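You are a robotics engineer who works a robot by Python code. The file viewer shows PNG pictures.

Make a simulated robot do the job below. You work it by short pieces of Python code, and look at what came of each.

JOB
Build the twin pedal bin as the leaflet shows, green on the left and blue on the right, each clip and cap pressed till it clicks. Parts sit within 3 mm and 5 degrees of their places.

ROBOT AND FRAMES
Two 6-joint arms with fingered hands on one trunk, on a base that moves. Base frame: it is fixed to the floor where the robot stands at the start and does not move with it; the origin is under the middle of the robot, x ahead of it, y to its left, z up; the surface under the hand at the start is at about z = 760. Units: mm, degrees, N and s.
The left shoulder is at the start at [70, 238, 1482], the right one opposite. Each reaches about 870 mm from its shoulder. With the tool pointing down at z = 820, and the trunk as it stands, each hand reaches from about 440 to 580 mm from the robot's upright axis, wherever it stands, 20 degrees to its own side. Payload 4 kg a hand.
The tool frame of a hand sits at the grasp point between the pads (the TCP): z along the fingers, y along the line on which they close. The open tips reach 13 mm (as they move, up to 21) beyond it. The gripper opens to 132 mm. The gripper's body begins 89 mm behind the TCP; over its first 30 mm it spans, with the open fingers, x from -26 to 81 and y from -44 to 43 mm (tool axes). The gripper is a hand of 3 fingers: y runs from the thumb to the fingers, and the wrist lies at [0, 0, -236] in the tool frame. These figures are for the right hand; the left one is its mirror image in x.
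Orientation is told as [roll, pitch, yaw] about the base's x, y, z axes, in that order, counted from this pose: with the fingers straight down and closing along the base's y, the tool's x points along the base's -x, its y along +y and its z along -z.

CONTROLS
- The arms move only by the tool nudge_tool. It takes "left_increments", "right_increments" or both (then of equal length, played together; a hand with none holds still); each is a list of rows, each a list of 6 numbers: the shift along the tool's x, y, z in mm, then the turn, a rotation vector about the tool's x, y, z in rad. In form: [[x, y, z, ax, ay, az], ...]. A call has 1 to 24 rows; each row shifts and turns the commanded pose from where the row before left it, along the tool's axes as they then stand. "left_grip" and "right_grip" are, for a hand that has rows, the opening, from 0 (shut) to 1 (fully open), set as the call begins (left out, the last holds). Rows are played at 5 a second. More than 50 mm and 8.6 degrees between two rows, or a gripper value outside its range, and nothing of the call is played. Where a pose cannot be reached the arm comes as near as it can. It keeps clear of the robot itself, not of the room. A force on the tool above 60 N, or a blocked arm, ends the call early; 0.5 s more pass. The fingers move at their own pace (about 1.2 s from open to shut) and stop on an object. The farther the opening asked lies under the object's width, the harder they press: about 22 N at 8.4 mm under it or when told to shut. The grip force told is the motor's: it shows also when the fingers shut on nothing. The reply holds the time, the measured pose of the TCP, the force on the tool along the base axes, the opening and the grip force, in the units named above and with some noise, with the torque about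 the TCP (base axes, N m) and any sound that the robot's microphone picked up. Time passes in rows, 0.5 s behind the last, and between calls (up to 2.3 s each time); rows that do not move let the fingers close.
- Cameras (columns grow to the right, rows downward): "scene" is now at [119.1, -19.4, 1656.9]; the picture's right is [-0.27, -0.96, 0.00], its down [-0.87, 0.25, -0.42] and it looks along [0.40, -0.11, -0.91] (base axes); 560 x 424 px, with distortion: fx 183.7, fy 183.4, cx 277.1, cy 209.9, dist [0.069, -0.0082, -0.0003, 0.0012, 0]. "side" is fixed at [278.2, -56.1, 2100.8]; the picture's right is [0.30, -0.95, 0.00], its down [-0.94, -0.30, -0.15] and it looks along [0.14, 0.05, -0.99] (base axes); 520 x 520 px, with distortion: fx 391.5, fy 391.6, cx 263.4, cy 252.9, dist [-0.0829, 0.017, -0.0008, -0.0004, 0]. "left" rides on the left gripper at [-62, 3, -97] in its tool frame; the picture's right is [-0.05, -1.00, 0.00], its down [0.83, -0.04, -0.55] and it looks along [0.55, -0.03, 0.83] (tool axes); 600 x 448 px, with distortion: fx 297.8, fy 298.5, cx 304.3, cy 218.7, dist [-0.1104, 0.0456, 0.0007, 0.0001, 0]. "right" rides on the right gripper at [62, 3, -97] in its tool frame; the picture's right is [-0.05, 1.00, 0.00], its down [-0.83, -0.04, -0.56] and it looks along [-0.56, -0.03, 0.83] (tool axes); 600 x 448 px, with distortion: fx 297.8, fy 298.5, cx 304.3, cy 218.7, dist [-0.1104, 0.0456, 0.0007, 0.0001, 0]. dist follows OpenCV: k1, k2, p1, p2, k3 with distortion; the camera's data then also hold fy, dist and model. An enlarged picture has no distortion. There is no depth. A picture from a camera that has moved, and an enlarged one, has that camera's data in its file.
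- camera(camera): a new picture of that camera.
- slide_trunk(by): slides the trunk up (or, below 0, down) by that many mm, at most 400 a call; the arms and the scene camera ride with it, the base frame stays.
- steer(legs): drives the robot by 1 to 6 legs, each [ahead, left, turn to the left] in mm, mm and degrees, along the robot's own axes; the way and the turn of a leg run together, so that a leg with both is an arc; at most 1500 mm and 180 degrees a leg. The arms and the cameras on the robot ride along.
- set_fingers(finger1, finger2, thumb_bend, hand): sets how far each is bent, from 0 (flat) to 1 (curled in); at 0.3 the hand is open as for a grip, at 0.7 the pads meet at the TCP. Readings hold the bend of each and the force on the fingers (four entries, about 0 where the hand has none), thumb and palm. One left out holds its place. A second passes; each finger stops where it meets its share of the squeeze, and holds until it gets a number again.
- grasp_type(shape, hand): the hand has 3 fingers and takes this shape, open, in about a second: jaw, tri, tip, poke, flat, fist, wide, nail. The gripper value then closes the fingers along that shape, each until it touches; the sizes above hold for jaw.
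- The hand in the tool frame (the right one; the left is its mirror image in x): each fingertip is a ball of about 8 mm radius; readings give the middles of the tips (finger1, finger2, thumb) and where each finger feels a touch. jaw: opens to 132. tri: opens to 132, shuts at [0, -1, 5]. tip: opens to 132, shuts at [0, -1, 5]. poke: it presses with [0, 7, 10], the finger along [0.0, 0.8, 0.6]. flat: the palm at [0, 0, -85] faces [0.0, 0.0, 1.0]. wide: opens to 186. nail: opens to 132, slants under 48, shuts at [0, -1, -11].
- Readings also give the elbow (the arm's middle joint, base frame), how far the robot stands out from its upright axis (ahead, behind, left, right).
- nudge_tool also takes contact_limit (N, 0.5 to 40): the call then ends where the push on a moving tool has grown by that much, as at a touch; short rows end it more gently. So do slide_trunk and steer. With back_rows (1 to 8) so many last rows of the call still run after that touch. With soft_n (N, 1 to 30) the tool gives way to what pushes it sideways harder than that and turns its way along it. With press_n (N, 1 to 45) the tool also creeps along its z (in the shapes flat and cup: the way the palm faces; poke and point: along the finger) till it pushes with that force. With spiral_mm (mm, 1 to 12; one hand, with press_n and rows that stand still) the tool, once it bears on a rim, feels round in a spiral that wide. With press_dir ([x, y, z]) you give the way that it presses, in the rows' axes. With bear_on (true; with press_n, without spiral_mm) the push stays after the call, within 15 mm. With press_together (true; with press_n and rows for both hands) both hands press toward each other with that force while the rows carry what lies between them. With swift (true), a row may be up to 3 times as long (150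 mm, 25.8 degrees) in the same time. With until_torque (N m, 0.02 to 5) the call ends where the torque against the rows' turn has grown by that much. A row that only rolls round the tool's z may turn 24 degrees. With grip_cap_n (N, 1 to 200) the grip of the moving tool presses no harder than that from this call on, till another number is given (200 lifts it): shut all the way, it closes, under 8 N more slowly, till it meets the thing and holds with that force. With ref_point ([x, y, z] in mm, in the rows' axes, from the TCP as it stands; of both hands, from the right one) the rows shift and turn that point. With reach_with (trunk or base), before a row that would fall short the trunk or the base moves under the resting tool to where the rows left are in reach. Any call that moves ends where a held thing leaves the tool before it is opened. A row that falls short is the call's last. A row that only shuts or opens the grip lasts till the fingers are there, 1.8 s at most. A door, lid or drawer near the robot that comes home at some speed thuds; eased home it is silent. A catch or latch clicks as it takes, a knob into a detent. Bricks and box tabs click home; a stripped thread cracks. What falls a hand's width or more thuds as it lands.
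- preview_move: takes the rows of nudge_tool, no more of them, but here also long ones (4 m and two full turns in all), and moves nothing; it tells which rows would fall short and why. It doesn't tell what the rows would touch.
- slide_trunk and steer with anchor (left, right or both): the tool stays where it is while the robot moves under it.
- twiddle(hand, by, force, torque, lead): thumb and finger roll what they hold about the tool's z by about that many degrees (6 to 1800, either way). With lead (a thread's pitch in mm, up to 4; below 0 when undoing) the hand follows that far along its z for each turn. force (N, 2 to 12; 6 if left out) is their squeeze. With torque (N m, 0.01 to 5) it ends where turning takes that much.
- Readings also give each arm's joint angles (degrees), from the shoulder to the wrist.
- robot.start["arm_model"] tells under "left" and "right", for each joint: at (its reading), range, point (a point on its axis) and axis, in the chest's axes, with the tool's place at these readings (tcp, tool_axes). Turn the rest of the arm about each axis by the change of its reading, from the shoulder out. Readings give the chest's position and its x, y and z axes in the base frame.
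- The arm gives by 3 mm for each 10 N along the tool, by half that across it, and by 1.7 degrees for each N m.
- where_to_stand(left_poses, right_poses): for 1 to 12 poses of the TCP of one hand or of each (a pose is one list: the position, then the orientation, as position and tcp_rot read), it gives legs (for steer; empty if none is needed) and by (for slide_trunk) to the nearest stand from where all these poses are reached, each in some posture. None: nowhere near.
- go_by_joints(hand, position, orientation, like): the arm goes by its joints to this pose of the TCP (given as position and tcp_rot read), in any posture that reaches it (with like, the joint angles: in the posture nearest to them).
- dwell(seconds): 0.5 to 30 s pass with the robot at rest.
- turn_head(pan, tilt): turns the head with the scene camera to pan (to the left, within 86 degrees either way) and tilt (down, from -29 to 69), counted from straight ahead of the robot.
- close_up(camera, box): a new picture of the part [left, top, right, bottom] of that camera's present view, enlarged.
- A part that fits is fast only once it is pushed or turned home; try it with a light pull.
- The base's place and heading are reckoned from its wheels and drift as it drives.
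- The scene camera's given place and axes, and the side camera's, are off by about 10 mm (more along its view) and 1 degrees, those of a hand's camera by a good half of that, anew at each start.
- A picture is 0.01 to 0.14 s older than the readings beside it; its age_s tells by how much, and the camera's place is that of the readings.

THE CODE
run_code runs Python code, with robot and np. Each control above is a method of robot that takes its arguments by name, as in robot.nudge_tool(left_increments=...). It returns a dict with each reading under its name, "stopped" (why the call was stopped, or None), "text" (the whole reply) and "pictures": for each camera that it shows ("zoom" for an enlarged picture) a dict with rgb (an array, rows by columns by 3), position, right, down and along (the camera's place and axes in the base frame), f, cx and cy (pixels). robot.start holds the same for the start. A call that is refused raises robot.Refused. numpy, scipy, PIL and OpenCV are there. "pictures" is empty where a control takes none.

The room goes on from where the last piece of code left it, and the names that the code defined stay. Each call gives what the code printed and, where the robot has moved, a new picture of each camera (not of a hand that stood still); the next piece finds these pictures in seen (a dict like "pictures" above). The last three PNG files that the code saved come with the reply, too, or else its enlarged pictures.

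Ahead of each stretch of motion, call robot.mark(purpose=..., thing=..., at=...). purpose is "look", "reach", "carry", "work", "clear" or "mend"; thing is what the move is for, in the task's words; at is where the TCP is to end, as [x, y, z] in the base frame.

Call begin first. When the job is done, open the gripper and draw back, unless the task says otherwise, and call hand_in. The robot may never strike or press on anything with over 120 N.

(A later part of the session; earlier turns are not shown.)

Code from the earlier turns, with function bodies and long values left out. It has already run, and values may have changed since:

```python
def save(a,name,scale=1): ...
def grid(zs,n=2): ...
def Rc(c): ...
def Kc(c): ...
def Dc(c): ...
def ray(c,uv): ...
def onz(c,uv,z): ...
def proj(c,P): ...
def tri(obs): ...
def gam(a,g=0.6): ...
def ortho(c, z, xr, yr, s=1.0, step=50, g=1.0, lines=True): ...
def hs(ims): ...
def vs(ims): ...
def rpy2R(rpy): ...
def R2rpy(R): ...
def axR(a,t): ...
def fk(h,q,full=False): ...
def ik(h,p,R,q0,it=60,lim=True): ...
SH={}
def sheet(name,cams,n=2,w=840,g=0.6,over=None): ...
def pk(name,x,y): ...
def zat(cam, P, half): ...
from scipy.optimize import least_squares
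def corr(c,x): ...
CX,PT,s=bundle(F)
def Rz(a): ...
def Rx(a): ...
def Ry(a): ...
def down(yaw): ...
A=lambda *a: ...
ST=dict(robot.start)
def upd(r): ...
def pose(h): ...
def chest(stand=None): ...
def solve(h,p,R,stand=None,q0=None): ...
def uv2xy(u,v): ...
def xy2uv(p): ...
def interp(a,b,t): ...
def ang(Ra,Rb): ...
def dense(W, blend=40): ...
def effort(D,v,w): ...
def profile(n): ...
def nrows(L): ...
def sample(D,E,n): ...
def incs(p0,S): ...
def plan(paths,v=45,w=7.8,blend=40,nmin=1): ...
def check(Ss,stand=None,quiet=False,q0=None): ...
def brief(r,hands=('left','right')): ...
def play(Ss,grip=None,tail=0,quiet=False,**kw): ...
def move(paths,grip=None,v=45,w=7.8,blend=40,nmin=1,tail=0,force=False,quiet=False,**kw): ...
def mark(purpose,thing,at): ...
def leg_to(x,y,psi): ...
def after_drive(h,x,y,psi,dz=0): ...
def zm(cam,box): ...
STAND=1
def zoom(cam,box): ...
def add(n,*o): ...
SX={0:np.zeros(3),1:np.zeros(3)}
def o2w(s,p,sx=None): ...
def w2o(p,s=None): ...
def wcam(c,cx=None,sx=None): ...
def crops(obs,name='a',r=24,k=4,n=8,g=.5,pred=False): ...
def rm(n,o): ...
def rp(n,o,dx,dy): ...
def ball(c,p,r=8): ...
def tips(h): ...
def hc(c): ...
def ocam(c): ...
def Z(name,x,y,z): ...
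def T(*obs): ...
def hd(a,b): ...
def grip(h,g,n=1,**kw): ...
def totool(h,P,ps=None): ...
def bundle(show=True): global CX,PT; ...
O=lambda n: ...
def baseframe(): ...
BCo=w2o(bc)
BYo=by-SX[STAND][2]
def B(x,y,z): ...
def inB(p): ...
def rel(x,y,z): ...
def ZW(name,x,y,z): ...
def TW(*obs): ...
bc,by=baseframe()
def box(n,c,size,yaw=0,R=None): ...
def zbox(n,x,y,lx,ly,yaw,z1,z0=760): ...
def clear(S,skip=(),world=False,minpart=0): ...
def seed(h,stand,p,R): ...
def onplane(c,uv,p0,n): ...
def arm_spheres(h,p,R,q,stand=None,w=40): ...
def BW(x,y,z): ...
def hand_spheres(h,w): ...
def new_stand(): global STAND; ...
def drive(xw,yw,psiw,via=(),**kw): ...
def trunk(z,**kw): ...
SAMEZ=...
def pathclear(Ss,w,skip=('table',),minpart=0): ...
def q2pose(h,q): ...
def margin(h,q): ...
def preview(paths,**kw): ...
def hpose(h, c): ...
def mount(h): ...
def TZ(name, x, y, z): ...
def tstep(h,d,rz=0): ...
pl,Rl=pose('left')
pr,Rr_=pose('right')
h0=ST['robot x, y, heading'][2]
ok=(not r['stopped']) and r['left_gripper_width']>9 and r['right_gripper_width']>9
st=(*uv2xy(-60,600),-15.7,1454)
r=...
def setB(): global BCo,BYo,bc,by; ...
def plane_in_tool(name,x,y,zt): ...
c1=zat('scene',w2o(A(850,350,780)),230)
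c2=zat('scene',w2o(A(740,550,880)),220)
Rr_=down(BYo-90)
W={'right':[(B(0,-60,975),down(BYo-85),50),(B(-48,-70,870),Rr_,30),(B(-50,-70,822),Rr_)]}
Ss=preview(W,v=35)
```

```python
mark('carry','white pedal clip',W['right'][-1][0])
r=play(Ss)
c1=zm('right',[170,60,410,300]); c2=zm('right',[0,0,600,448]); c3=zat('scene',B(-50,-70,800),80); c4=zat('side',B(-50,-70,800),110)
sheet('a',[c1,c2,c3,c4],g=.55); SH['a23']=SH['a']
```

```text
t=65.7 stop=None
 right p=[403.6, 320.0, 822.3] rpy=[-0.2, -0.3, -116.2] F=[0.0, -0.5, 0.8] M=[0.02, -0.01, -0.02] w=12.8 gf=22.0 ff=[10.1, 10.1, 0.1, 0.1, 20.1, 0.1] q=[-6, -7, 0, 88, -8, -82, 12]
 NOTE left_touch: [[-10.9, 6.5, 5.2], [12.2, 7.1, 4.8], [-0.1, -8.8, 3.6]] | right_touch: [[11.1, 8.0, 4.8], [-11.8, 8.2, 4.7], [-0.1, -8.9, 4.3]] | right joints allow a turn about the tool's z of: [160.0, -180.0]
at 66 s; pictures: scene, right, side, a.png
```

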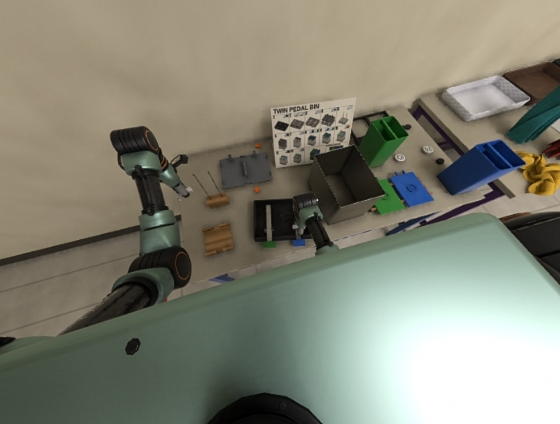

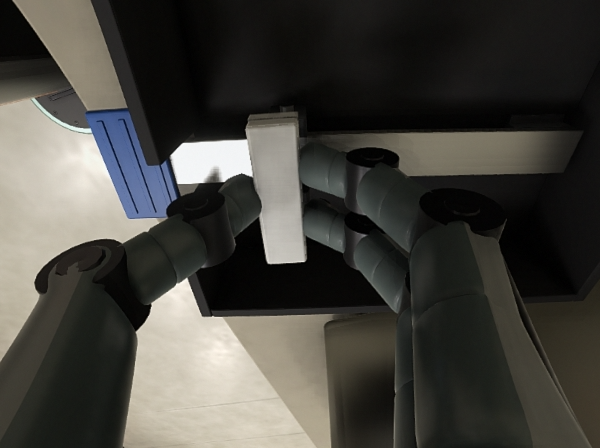

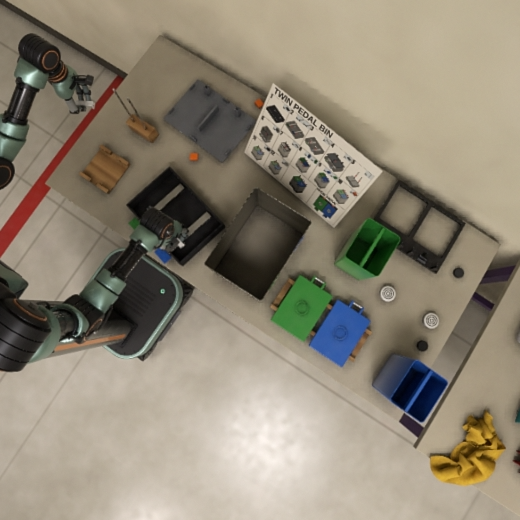

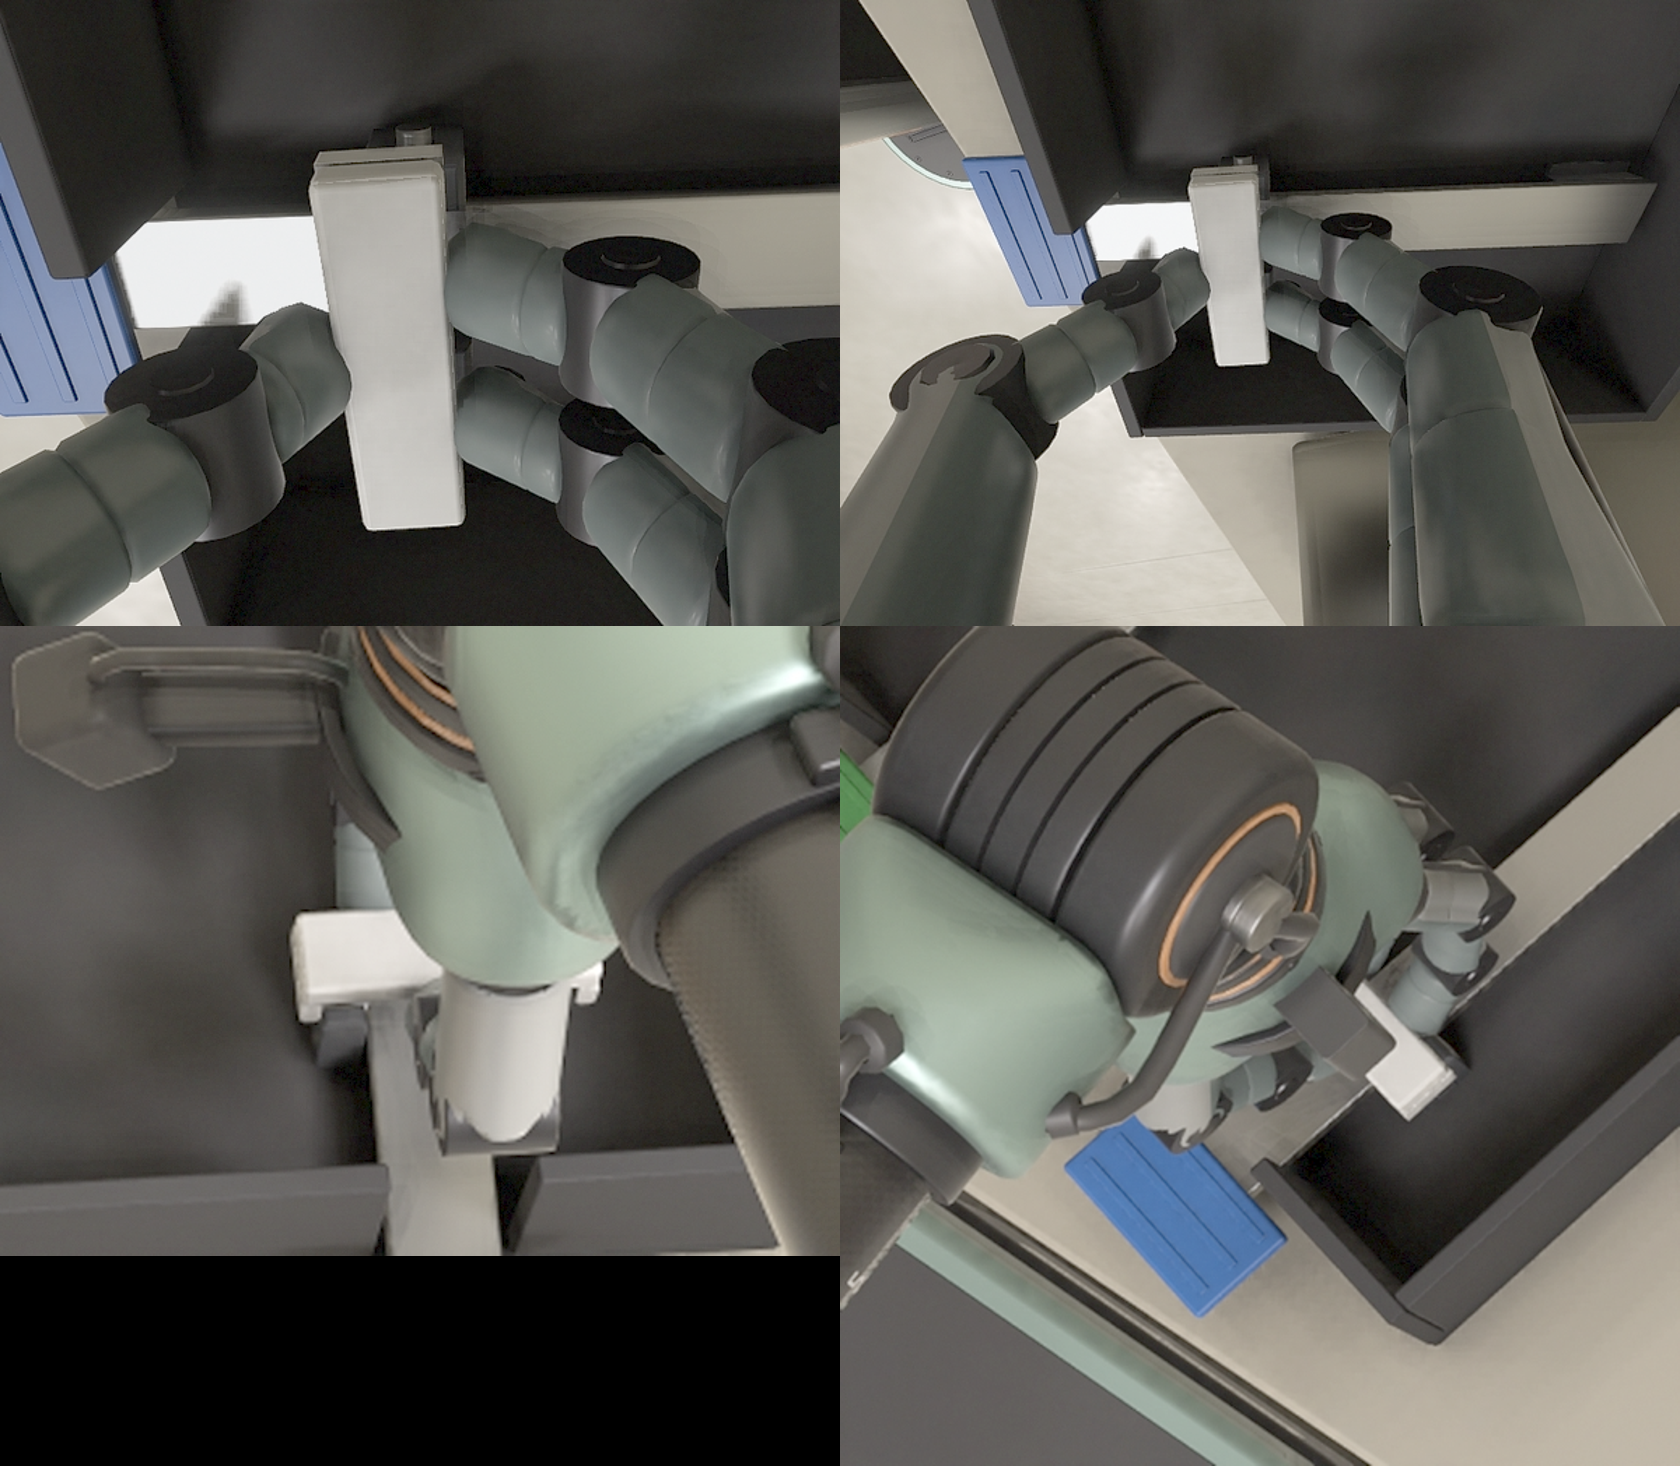

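```python
def fitp(obs,init,sig=(50,50,1.0,10,1e-3,1e-3),frame=None,show=True):
    # obs: list of (model point, (sheet,x,y)); pose x,y,z,yaw,pitch,roll in the odometry frame
    cs=[(np.array(m,float),)+(lambda c,uv:((frame or ocam)(c),np.array(uv)))(*pk(*o)) for m,o in obs]
    x0=np.array(init,float)
    def RR(x): return Rz(x[3])@Ry(x[4])@Rx(x[5])
    def res(x):
        R=RR(x); r=[]
        for m,c,uv in cs:
            P=x[:3]+R@m; r+=list((proj(c,P)[0]-uv)*np.linalg.norm(P-c['position'])/c['f']/0.4)
        return np.r_[r,(x-x0)/sig]
    s=least_squares(res,x0,loss='soft_l1',f_scale=2)
    if show: print('fit',s.x,'res mm',np.round(s.fun[:-6]*0.4,1).reshape(-1,2).tolist())
    return s.x
BH=57.7; BT=818.3
x=fitp([((-98.6,-139,0),('a23',1129,436)),((98.6,-139,0),('a23',1655,418)),((-98.6,-55.8,0),('a23',52,277)),((-50,-44.6,-34.3),('a23',412,131))],(BCo[0],BCo[1],BT,BYo,0,0),sig=(50,50,3,10,1e-3,1e-3))
print(inB(x[:3]),x[3]-BYo)
print('axle end',inB(Z('a23',412,131,784)),'lever edges',[inB(Z('a23',*q,788)) for q in ((200,219),(200,327),(800,193),(800,306))])
c=pk('a23',100,100)[0]; hp,hR=hpose('right',c); print('tcp',inB(hp),inB(pose('right')[0]),R2rpy(hR))
P=np.array([plane_in_tool('a23',*q,1.1) for q in ((308,183),(443,176),(465,524),(366,531))]); print(P.mean(0),np.linalg.norm(P[0]+P[1]-P[2]-P[3])/2); CT=P.mean(0)
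print('clip',inB(hp+hR@CT),[inB(hp+hR@q) for q in P])
zc=(hp+hR@CT)[2]
print('scene: clip left end',inB(Z('a23',295,945,zc)),'notch',inB(Z('a23',388,1165,818)),inB(Z('a23',540,1157,818)),'right end',inB(Z('a23',602,960,zc)))
```

```text
fit [479.74 359.6  815.65 -26.4    0.    -0.  ] res mm [[0.6, 0.2], [-0.1, 0.3], [0.2, 0.1], [-0.6, -2.0]]
[ -1.87  -0.13 815.65] 0.19168737562952387
axle end [-51.09 -46.1  784.  ] lever edges [array([-88.07, -57.89, 788.  ]), array([-92.91, -78.17, 788.  ]), array([ 13.36, -58.09, 788.  ]), array([ 17.69, -79.02, 788.  ])]
tcp [-52.66 -71.1  822.95] [-52.23 -69.63 822.3 ] [  -0.27   -0.21 -116.17]
[ 0.03 -0.51  1.1 ] 55.9777963891143
clip [-53.17 -71.08 821.85] [array([-61.64, -43.12, 821.79]), array([-45.26, -43.05, 821.71]), array([-44.83, -98.73, 821.91]), array([-60.97, -99.4 , 821.99])]
scene: clip left end [-51.04 -41.15 821.85] notch [-94.73 -55.09 818.  ] [-94.89 -84.   818.  ] right end [-57.66 -99.8  821.85]
at 66 s; pictures: none, as the robot has not moved
```

```python
p,R=pose('right'); Rt=down(R2rpy(R)[2]-0.4)
d=Rz(BYo)@A(1.8,0.5,0)
mark('carry','white pedal clip',p+d+[0,0,-22])
r=move({'right':[(p+d+[0,0,-8],Rt,3),(p+d+[0,0,-26],Rt)]},v=3.5,contact_limit=4)
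print(inB(pose('right')[0]))
c1=zm('right',[220,80,360,200]); c2=zm('right',[170,60,410,300]); c3=zat('scene',B(-50,-70,795),60); c4=zat('side',B(-50,-70,795),100)
sheet('a',[c1,c2,c3,c4],g=.55); SH['a24']=SH['a']
```

```text
t=68.2 stop=stopped in row 10 (right hand): the force on the tool changed by as much as was asked; the commanded pose now lies on the row's line, as far along as the tool got
 right p=[407.4, 319.4, 800.4] rpy=[0.2, 0.2, -116.8] F=[-0.4, -0.5, 0.1] M=[-0.02, -0.04, -0.03] w=12.3 gf=21.5 ff=[10.2, 10.3, 0.0, 0.0, 20.0, 0.0] q=[-5, -7, 0, 83, -7, -77, 14]
 NOTE left_touch: [[-10.4, 6.9, 5.6], [11.3, 8.4, 4.6], [0.0, -8.9, 3.1]] | right_touch: [[12.7, 8.0, 5.2], [-13.2, 8.0, 5.0], [0.8, -9.0, 4.1]] | right joints allow a turn about the tool's z of: [150.0, -180.0] | heard: snap | stopped in row 10 (right hand): the force on the tool changed by as much as was asked; the commanded pose now lies on the row's line, as far along as the tool got
[-48.56 -68.47 800.4 ]
at 68 s; pictures: scene, right, side, a.png
```

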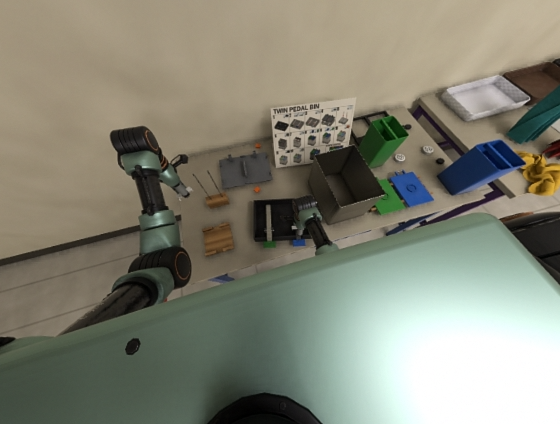

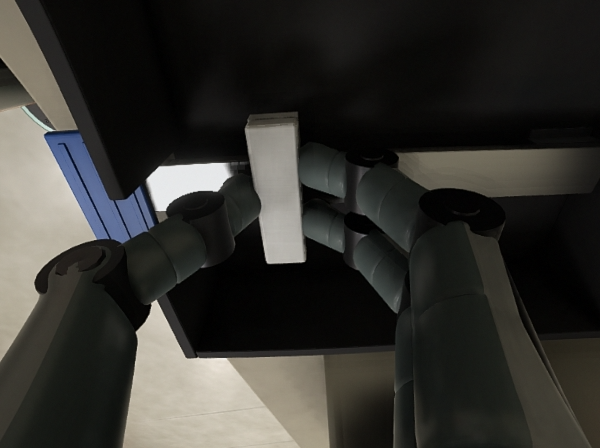

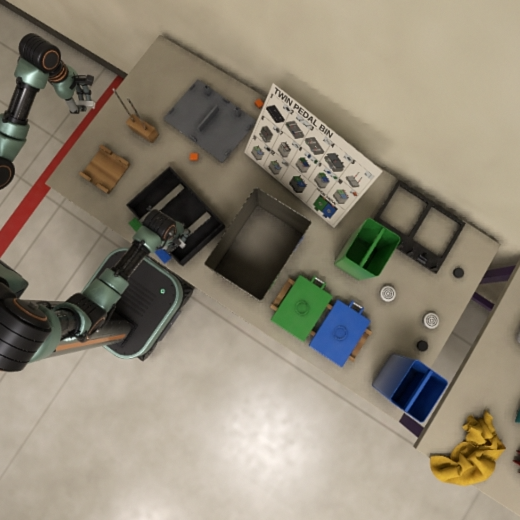

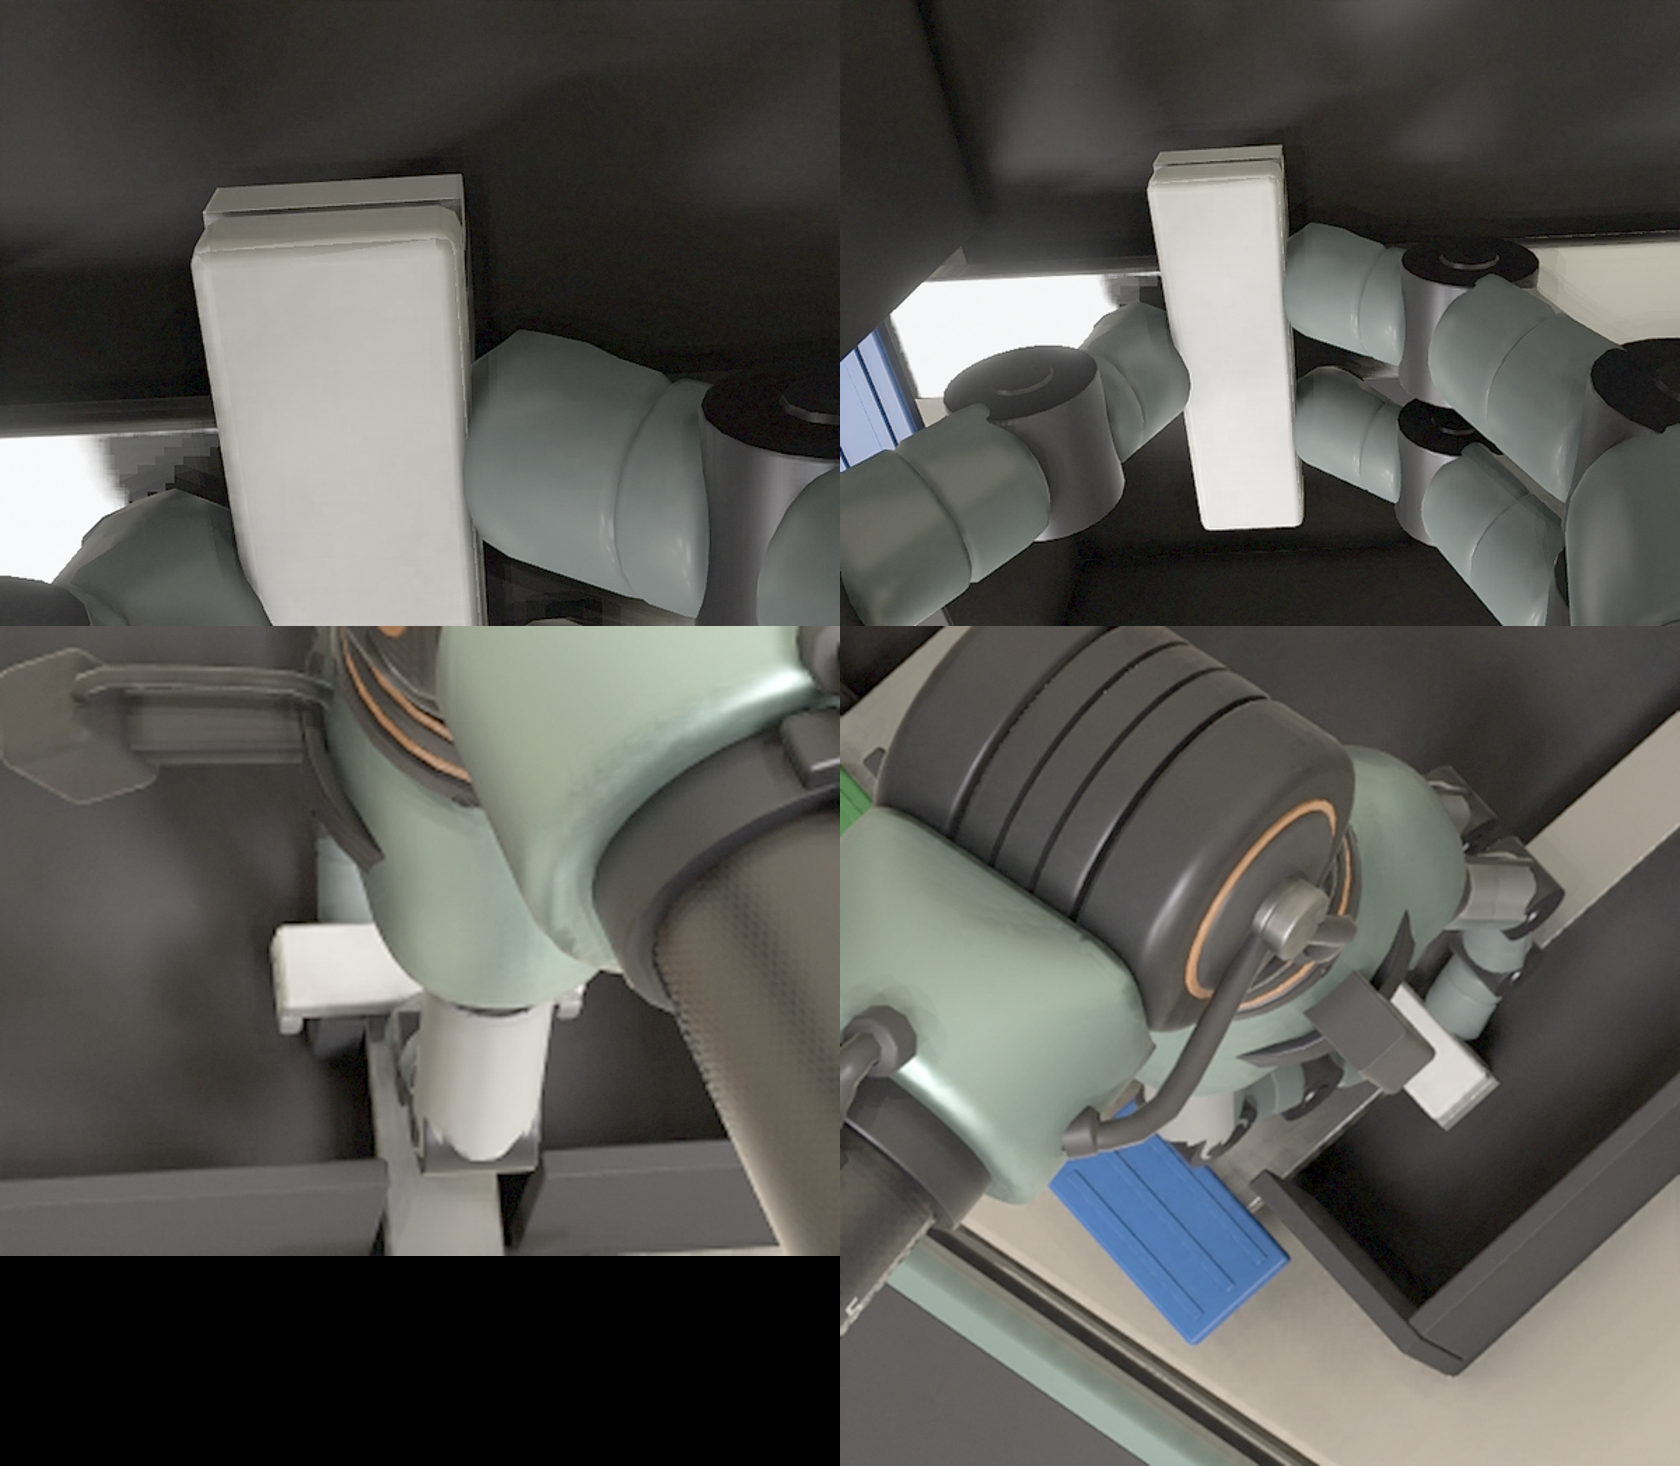

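```python
def zrows(h,ds,**kw):
    p,R=pose(h); rows=[[float(x) for x in R.T@A(0,0,d)]+[0.,0.,0.] for d in ds]
    r=upd(robot.nudge_tool(**{h+'_increments':rows},**kw))
    ex=[l for l in r['text'].split('\n') if 'mean force' in l and l.startswith(h) or 'heard' in l or 'stopped' in l]
    print(h,'z %.1f'%r[h+'_position'][2],'F',r[h+'_force'],'w',r[h+'_gripper_width'],ex); return r
mark('work','white pedal clip',pose('right')[0])
zrows('right',[-1.5,-1.5,0,0,0])
zrows('right',[2,1.5,1.2,0,0,0])
c2=zm('right',[170,60,410,300]); c3=zat('scene',B(-50,-70,795),60)
sheet('a',[c2,c3],g=.55); SH['a25']=SH['a']
```

```text
right z 799.9 F [-0.1, -1.7, 4.1] w 13.0 ['right_mean force: [0.31, -1.6, 4.07]']
right z 801.2 F [-0.5, -1.2, -6.4] w 12.9 ['right_mean force: [0.83, -1.19, -5.35]']
at 71 s; pictures: scene, side, a.png
```

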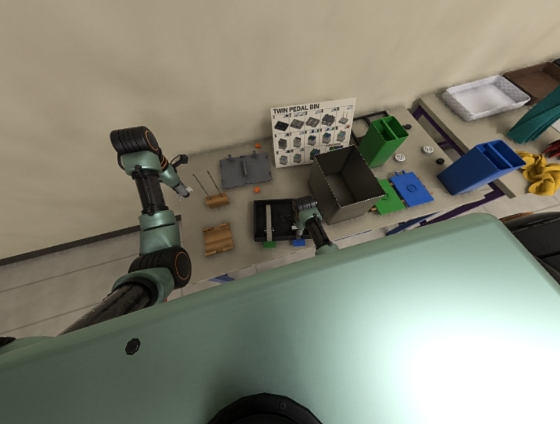

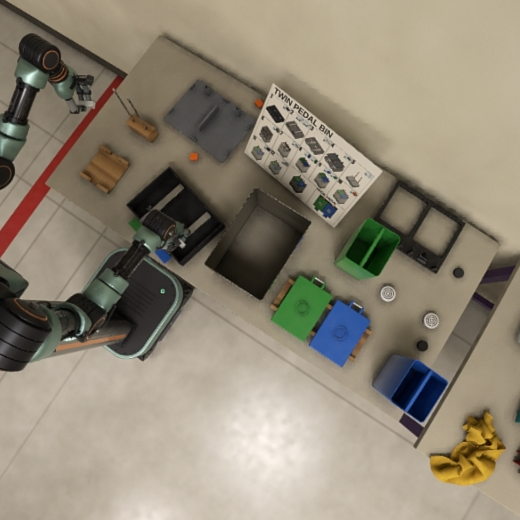

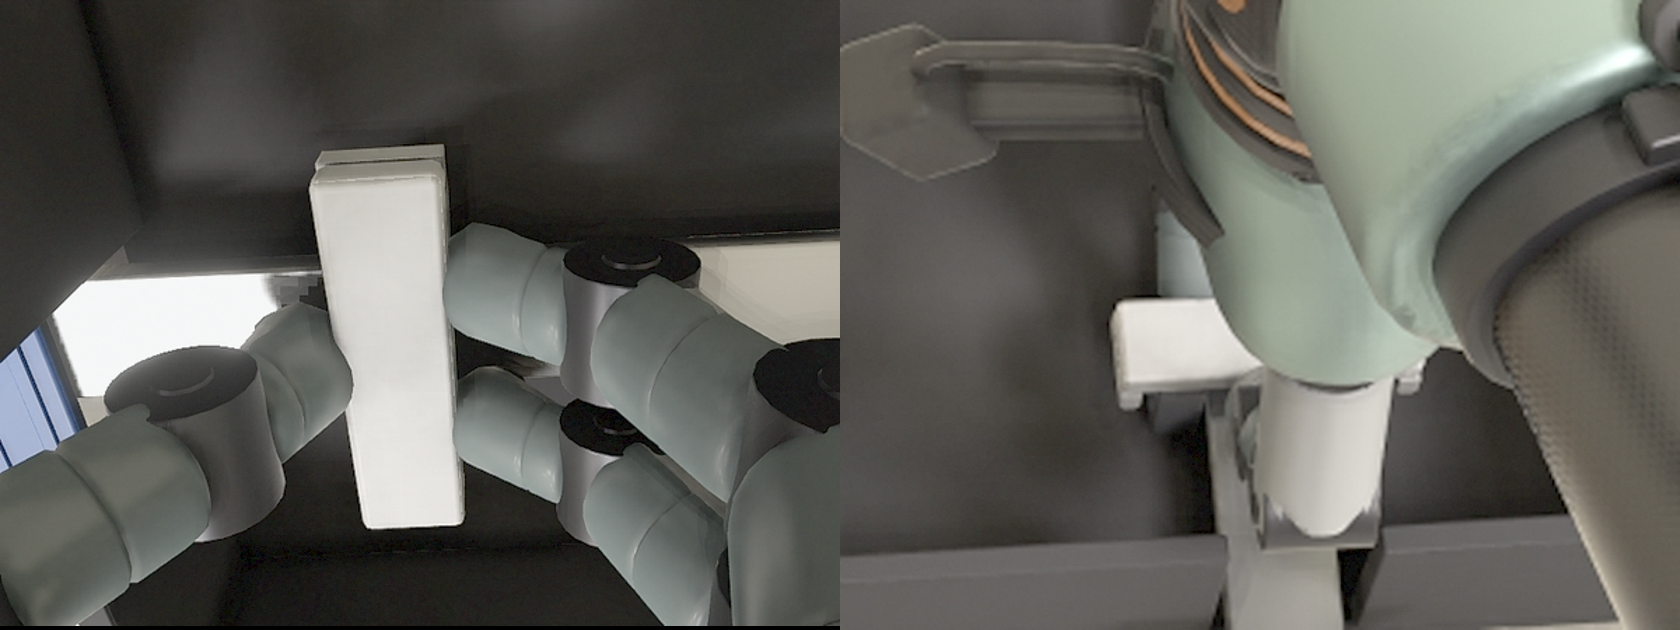

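```python
p,R=pose('right'); h0=ST['robot x, y, heading'][2]
def tilted(yaw,tilt,az):
    # tool turned by yaw, then leaned so that it points by 'tilt' toward the heading az
    return Rz(az)@Ry(-tilt)@Rz(-az)@down(yaw)
pk_=rel(520,-330,1130)
W={'right':[(p+[0,0,70],R,40),(rel(450,-240,1020),tilted(h0-95,15,h0),60),(pk_,tilted(h0-90,35,h0))]}
Ss=plan(W); check(Ss); pathclear(Ss,30,skip=('table','bin'))
mark('clear','white pedal clip',pk_)
grip('right',0.24)
r=play(plan(W))
add('deckFL',('b22',182,520)); add('deckFR',('b22',699,424)); add('deckBL',('b22',151,228),('a2',352,77)); add('guideL',('b22',259,181),('a2',417,136)); add('guideR',('b22',510,138))
add('ribB',('b22',396,214),('a2',495,284)); add('ribF',('b22',424,373),('a2',353,455)); add('rodL',('b22',1068,182)); add('rodR',('b22',1191,152))
for n,a,b in (('lugLF',(183,447),(146,320)),('lugLB',(164,271),(303,135)),('lugRF',(675,356),(581,643)),('lugRB',(633,187),(738,453)),('lugF',(440,457),(315,533)),('lugB',(393,186),(560,243))): add(n,('b22',*a),('a2',*b))
SAMEZ+=[('deckBL','deckFL'),('guideL','guideR'),('ribB','ribF'),('lugLF','lugLB'),('lugLF','lugRF'),('lugLF','lugRB'),('lugLF','lugF'),('lugLF','lugB')]
bundle(); setB()
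dy=(hd(PT['deckFR'],PT['deckFL'])-90+hd(PT['deckFL'],PT['deckBL']))/2; dc=(PT['deckFR']+PT['deckBL'])/2; print(dc,dy,xy2uv(dc))
for n in ('deckFL','deckFR','deckBL','guideL','guideR','ribB','ribF','lugLF','lugLB','lugRF','lugRB','lugF','lugB'): print(n,Rz(-dy)@(PT[n]-dc))
c1=zat('scene',B(-50,-70,795),70); c2=zat('side',B(-50,-70,795),100)
sheet('a',[c1,c2],g=.55); SH['a26']=SH['a']
```

```text
right rows 11 margins [3, 2, 2, 4, 6, 10, 15, 17, 21, 20, 20] dq 9 q [  2.  32.   0. 124.  27. -87.  17.]
right clearance [('shell', (92, 0, 5)), ('block', (309, 2, 0)), ('rodR', (325, 2, 0)), ('leaf', (353, 0, 10))]
t=72.5 stop=None
 right p=[405.2, 320.9, 801.1] rpy=[0.2, 0.2, -116.8] F=[-0.2, -0.5, -0.6] M=[0.01, 0.0, 0.02] w=30.9 gf=0.1 ff=[0.0, 0.1, 0.0, 0.0, 0.0, 0.0] q=[-5, -7, 0, 83, -7, -77, 14]
 NOTE left_mean force: [-0.09, -0.04, -0.31] | left_touch: [[-11.1, 6.9, 5.2], [12.2, 7.6, 5.3], [-0.3, -10.1, 2.5]] | right_mean force: [-0.33, -0.08, -0.13] | right joints allow a turn about the tool's z of: [150.0, -180.0]
  tips [[12.5, 24.0, 5.1], [-11.6, 24.1, 5.4], [0.5, -24.2, 4.9]] bend [0.61, 0.61, 0.61]
t=75.3 stop=None
 right p=[513.6, 149.9, 1131.6] rpy=[35.0, 0.0, -104.4] F=[0.8, -0.8, 0.4] M=[-0.02, 0.01, 0.01] w=31.4 gf=0.0 ff=[0.0, 0.0, 0.0, 0.0, 0.0, 0.0] q=[2, 33, 0, 124, 27, -87, 18]
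 NOTE left_touch: [[-10.9, 7.0, 5.6], [12.5, 7.9, 4.7], [0.7, -9.2, 2.8]] | right joints allow a turn about the tool's z of: [150.0, -190.0]
side [-3.41 -3.01  6.51 -0.51 -0.42 -0.79] +- [1.83 2.46 2.29 0.11 0.07 0.09]
scene [ 6.54 -4.86 -1.35  0.11 -0.63  0.17] +- [1.17 1.78 2.01 0.1  0.08 0.08]
left [ -5.42  -4.08 -12.37  -0.06   0.27   0.37] +- [0.52 1.28 1.71 0.1  0.08 0.08]
right [ 7.2   3.32 10.77  0.29  0.32  0.3 ] +- [0.57 1.26 1.73 0.13 0.12 0.1 ]
stand 3 [ 9.05 -8.33 -1.81] rms 0.76 pose noise max [0.45 0.27 0.46 0.06 0.08 0.08]
 outlier ('baseBR', ('a0', 1606, 379)) [ 1.36 -4.15]
 outlier ('baseBR', ('b2', 1611, 844)) [-1.11  2.89]
 outlier ('leafb', ('a18', 516, 129)) [3.   0.58]
 outlier ('frNearR', ('b18', 326, 1155)) [1.61 4.08]
 outlier ('wc1a', ('b18', 1236, 1183)) [ 4.17 -0.68]
[861.14 352.47 772.82] -19.44415507166424 [733.63 572.34]
deckFL [-99.94 139.07  -0.03]
deckFR [ -99.8  -138.97    0.13]
deckBL [ 99.8  138.97  -0.13]
guideL [77.32 69.56 46.27]
guideR [ 77.64 -69.79  46.18]
ribB [45.75 -0.86 36.62]
ribF [-61.15  -1.37  36.53]
lugLF [-60.92 132.3    9.85]
lugLB [ 58.39 132.72   9.86]
lugRF [ -60.68 -134.04    9.93]
lugRB [  58.78 -133.79    9.93]
lugF [-95.53  -0.16   9.72]
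lugB [90.32 -0.36  9.85]
at 75 s; pictures: scene, right, side, a.png
```

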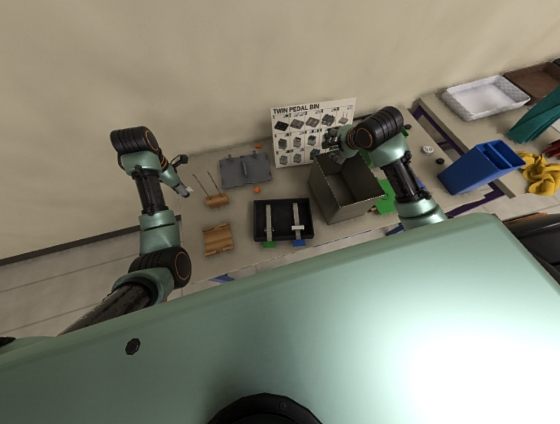

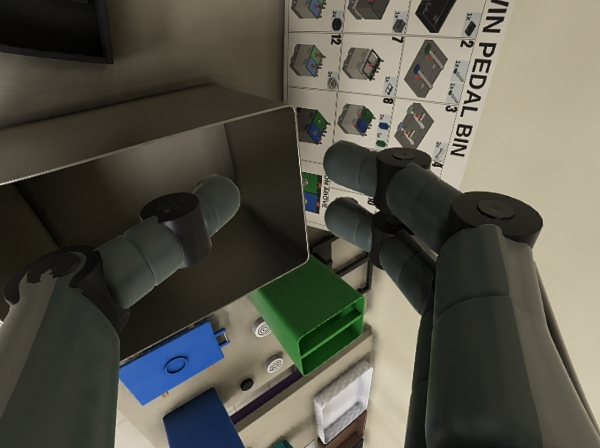

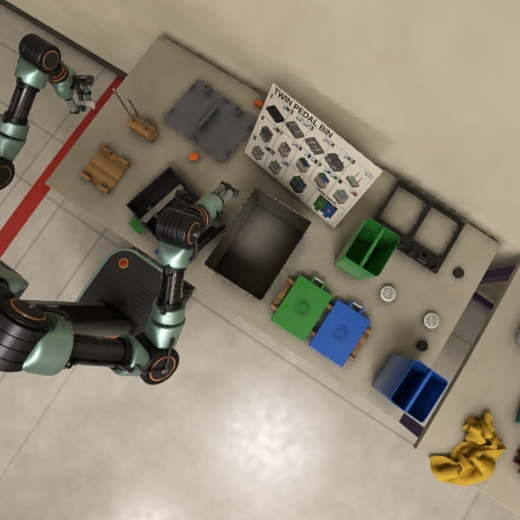

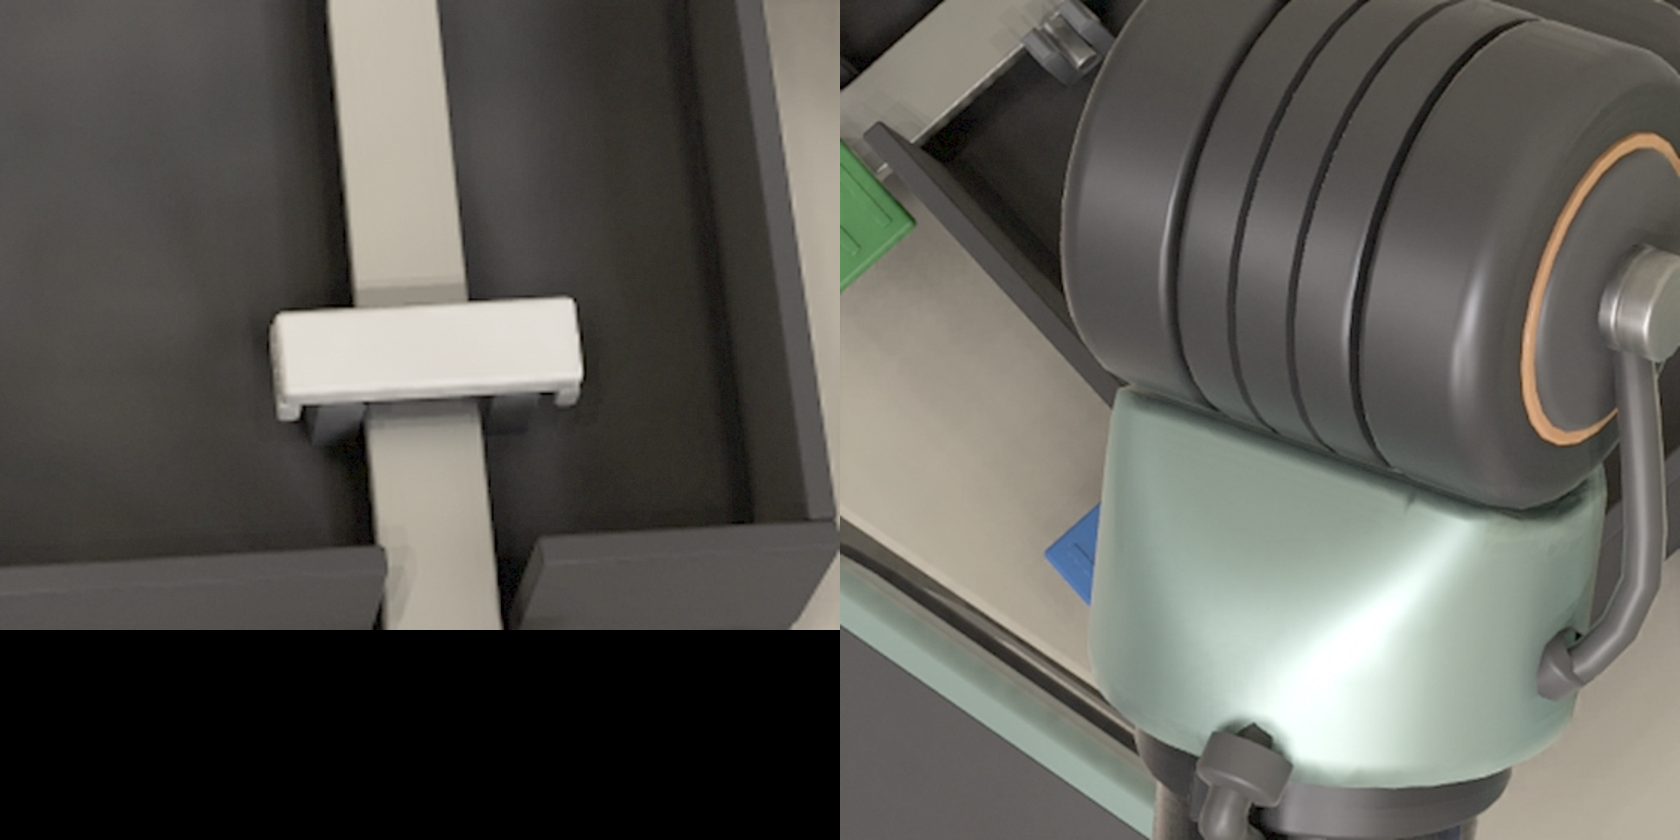

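```python
def DK(x,y,z): return A(dc[0],dc[1],0)+Rz(dy)@A(x,y,0)+A(0,0,z)
def seed(h,stand,p,R):
    best=None
    for q0 in ([10,10,0,70,10,-80,0],[10,10,0,70,10,-80,110],[10,10,0,70,10,-80,-110],[-10,20,0,90,20,-20,80],[-10,20,0,90,-60,20,140],[-10,20,0,90,60,-30,-60]):
        q,e=solve(h,p,R,stand,q0)
        if e<1 and (best is None or margin(h,q)>margin(h,best)): best=q
        if best is not None and margin(h,best)>8: break
    return best
def score(h,st,poses):
    out=[]
    for p,R in poses:
        q=seed(h,st,p,R); out.append(-99 if q is None else margin(h,q))
    return out
res=[]
for u,v,psi in ((0,250,-15.7),(40,250,-15.7),(70,250,-15.7),(40,220,-15.7),(40,250,-25),(70,280,-25),(0,220,-15.7)):
    xy=uv2xy(u,v); print('stand',u,v,psi)
    for z in (1460,1400,1340,1290):
        st=(*xy,psi,z)
        a=score('left',st,[(BW(-50,70,800),down(by-90)),(BW(-50,70,870),down(by-90))])
        b=[score('left',st,[(DK(3,0,800),tilted(dy,t,dy)),(DK(3,0,880),tilted(dy,t,dy)),(BW(3,0,900),tilted(by,t,by)),(BW(3,0,850),tilted(by,t,by))]) for t in (25,35)]
        c=score('left',st,[(A(*PT['rodL'][:2],915),tilted(0,90,0)),(A(*PT['rodR'][:2],1020),tilted(0,90,0)),(BW(77.5,70,1020),tilted(-15,90,-15)),(BW(77.5,-70,1020),tilted(-25,90,-25)),(BW(77.5,-70,938),tilted(-25,90,-25))])
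        print('  ',z,np.round(a),np.round(b).tolist(),np.round(c))
```

```text
stand 0 250 -15.7
   1460 [17. 19.] [[-99.0, -99.0, 7.0, 7.0], [-99.0, -99.0, 9.0, 9.0]] [-99.  32.  13.  -5.  -1.]
   1400 [19. 17.] [[-99.0, -99.0, 6.0, 7.0], [-99.0, 15.0, 8.0, 9.0]] [ 11.  38.  14. -10.  -4.]
   1340 [18.  6.] [[-99.0, 20.0, 4.0, 6.0], [-1.0, 24.0, 8.0, 8.0]] [ 33.  41.  15. -99.  -8.]
   1290 [ 10. -99.] [[8.0, 26.0, 2.0, 4.0], [24.0, 25.0, 1.0, 8.0]] [ 41.  33.  12. -99. -99.]
stand 40 250 -15.7
   1460 [18. 20.] [[-99.0, -99.0, 7.0, 7.0], [-99.0, 13.0, 9.0, 9.0]] [12. 34. 13. -6. -1.]
   1400 [20. 19.] [[-99.0, 24.0, 5.0, 6.0], [-99.0, 22.0, 8.0, 9.0]] [ 17.  41.  14. -11.  -4.]
   1340 [20.  9.] [[18.0, 24.0, 3.0, 5.0], [22.0, 23.0, 5.0, 8.0]] [ 42.  15.  15. -99.  -9.]
   1290 [12.  1.] [[24.0, 25.0, -99.0, 3.0], [23.0, 24.0, -99.0, 5.0]] [ 37.   9.   8. -99. -99.]
stand 70 250 -15.7
   1460 [18. 21.] [[-99.0, 20.0, 6.0, 7.0], [-99.0, 21.0, 9.0, 9.0]] [21. 36. 13. -6. -1.]
   1400 [21. 21.] [[9.0, 22.0, 5.0, 6.0], [21.0, 21.0, 8.0, 9.0]] [ 21.  39.  14. -12.  -5.]
   1340 [23. 11.] [[22.0, 23.0, 2.0, 4.0], [21.0, 23.0, 3.0, 8.0]] [ 42.  32.  16. -99. -10.]
   1290 [14.  4.] [[23.0, 25.0, -99.0, 2.0], [22.0, 24.0, -99.0, 3.0]] [ 34.  18.   6. -99. -99.]
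stand 40 220 -15.7
   1460 [23. 27.] [[-99.0, -99.0, 15.0, 14.0], [-99.0, 7.0, 17.0, 15.0]] [-99.  38.  19.  -0.   3.]
   1400 [26. 22.] [[-99.0, 22.0, 16.0, 15.0], [-99.0, 26.0, 16.0, 17.0]] [13. 41. 22. -4.  1.]
   1340 [23. 14.] [[14.0, 28.0, 5.0, 14.0], [25.0, 27.0, 5.0, 14.0]] [35. 31. 18. -9. -2.]
   1290 [16.  9.] [[27.0, 29.0, -99.0, 5.0], [26.0, 28.0, -99.0, 5.0]] [ 34.  18. -99. -99.  -6.]
stand 40 250 -25
   1460 [27. 32.] [[-99.0, 23.0, 17.0, 15.0], [-99.0, 29.0, 17.0, 16.0]] [16. 39. 18. -2.  2.]
   1400 [32. 21.] [[13.0, 32.0, 12.0, 17.0], [24.0, 32.0, 13.0, 18.0]] [43. 31. 19. -6. -0.]
   1340 [22. 11.] [[32.0, 35.0, 1.0, 10.0], [31.0, 35.0, 2.0, 11.0]] [ 35.  16.  14. -13.  -4.]
   1290 [14.  3.] [[33.0, 36.0, -99.0, 1.0], [33.0, 38.0, -99.0, 2.0]] [ 24. -99.   6. -99.  -9.]
stand 70 280 -25
   1460 [21. 25.] [[-99.0, 27.0, 6.0, 7.0], [9.0, 27.0, 7.0, 8.0]] [23. 34. 11. -8. -3.]
   1400 [25. 17.] [[26.0, 29.0, 5.0, 6.0], [26.0, 30.0, 6.0, 7.0]] [ 40.  27.  12. -99.  -7.]
   1340 [18.  6.] [[28.0, 31.0, -99.0, 4.0], [29.0, 33.0, 0.0, 6.0]] [ 31.  18.  10. -99. -12.]
   1290 [  9. -99.] [[30.0, 32.0, -99.0, -99.0], [31.0, 36.0, -99.0, 0.0]] [ 23. -99.   4. -99. -99.]
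stand 0 220 -15.7
   1460 [22. 25.] [[-99.0, -99.0, 14.0, 14.0], [-99.0, -99.0, 16.0, 15.0]] [-99.  36.  18.   0.   3.]
   1400 [25. 19.] [[-99.0, -99.0, 16.0, 15.0], [-99.0, 9.0, 19.0, 17.0]] [29. 42. 21. -3.  1.]
   1340 [20. 10.] [[-99.0, 16.0, 10.0, 16.0], [-99.0, 28.0, 9.0, 18.0]] [27. 36. 17. -8. -2.]
   1290 [13.  3.] [[-2.0, 29.0, 3.0, 10.0], [23.0, 28.0, 2.0, 9.0]] [ 38.  27.  12. -99.  -5.]
at 75 s; pictures: none, as the robot has not moved
```

```python
mark('carry','white pedal clip',B(-50,70,822))
r=drive(*uv2xy(45,235),-25)
c1=zm('left',[0,0,600,448]); c2=zm('right',[0,0,600,448]); c3=zm('scene',[20,90,340,310])
sheet('a',[c1,c2,c3],g=.6); SH['a27']=SH['a']
```

```text
legs [[140.5, -349.5, -9.1]] -> [111.3, 219.2, -22.0]
t=78.3 stop=None
 left p=[698.2, 216.9, 1046.1] rpy=[0.2, 0.0, -81.8] F=[-0.2, -0.7, 0.5] M=[0.01, -0.01, -0.01] w=13.7 gf=21.9 ff=[10.8, 10.3, 0.1, 0.0, 21.0, 0.1] q=[27, -3, 0, 87, -3, -114, 30]
 right p=[470.6, -279.9, 1131.2] rpy=[35.0, 0.0, -112.4] F=[0.3, -0.3, 0.1] M=[0.0, -0.02, -0.01] w=31.4 gf=0.1 ff=[0.0, 0.0, 0.0, 0.0, 0.0, 0.1] q=[2, 33, 0, 124, 27, -87, 18]
 NOTE left_touch: [[-10.9, 7.5, 5.5], [12.3, 7.5, 5.2], [-0.3, -9.4, 2.7]]
at 78 s; pictures: scene, right, left, side, a.png
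```

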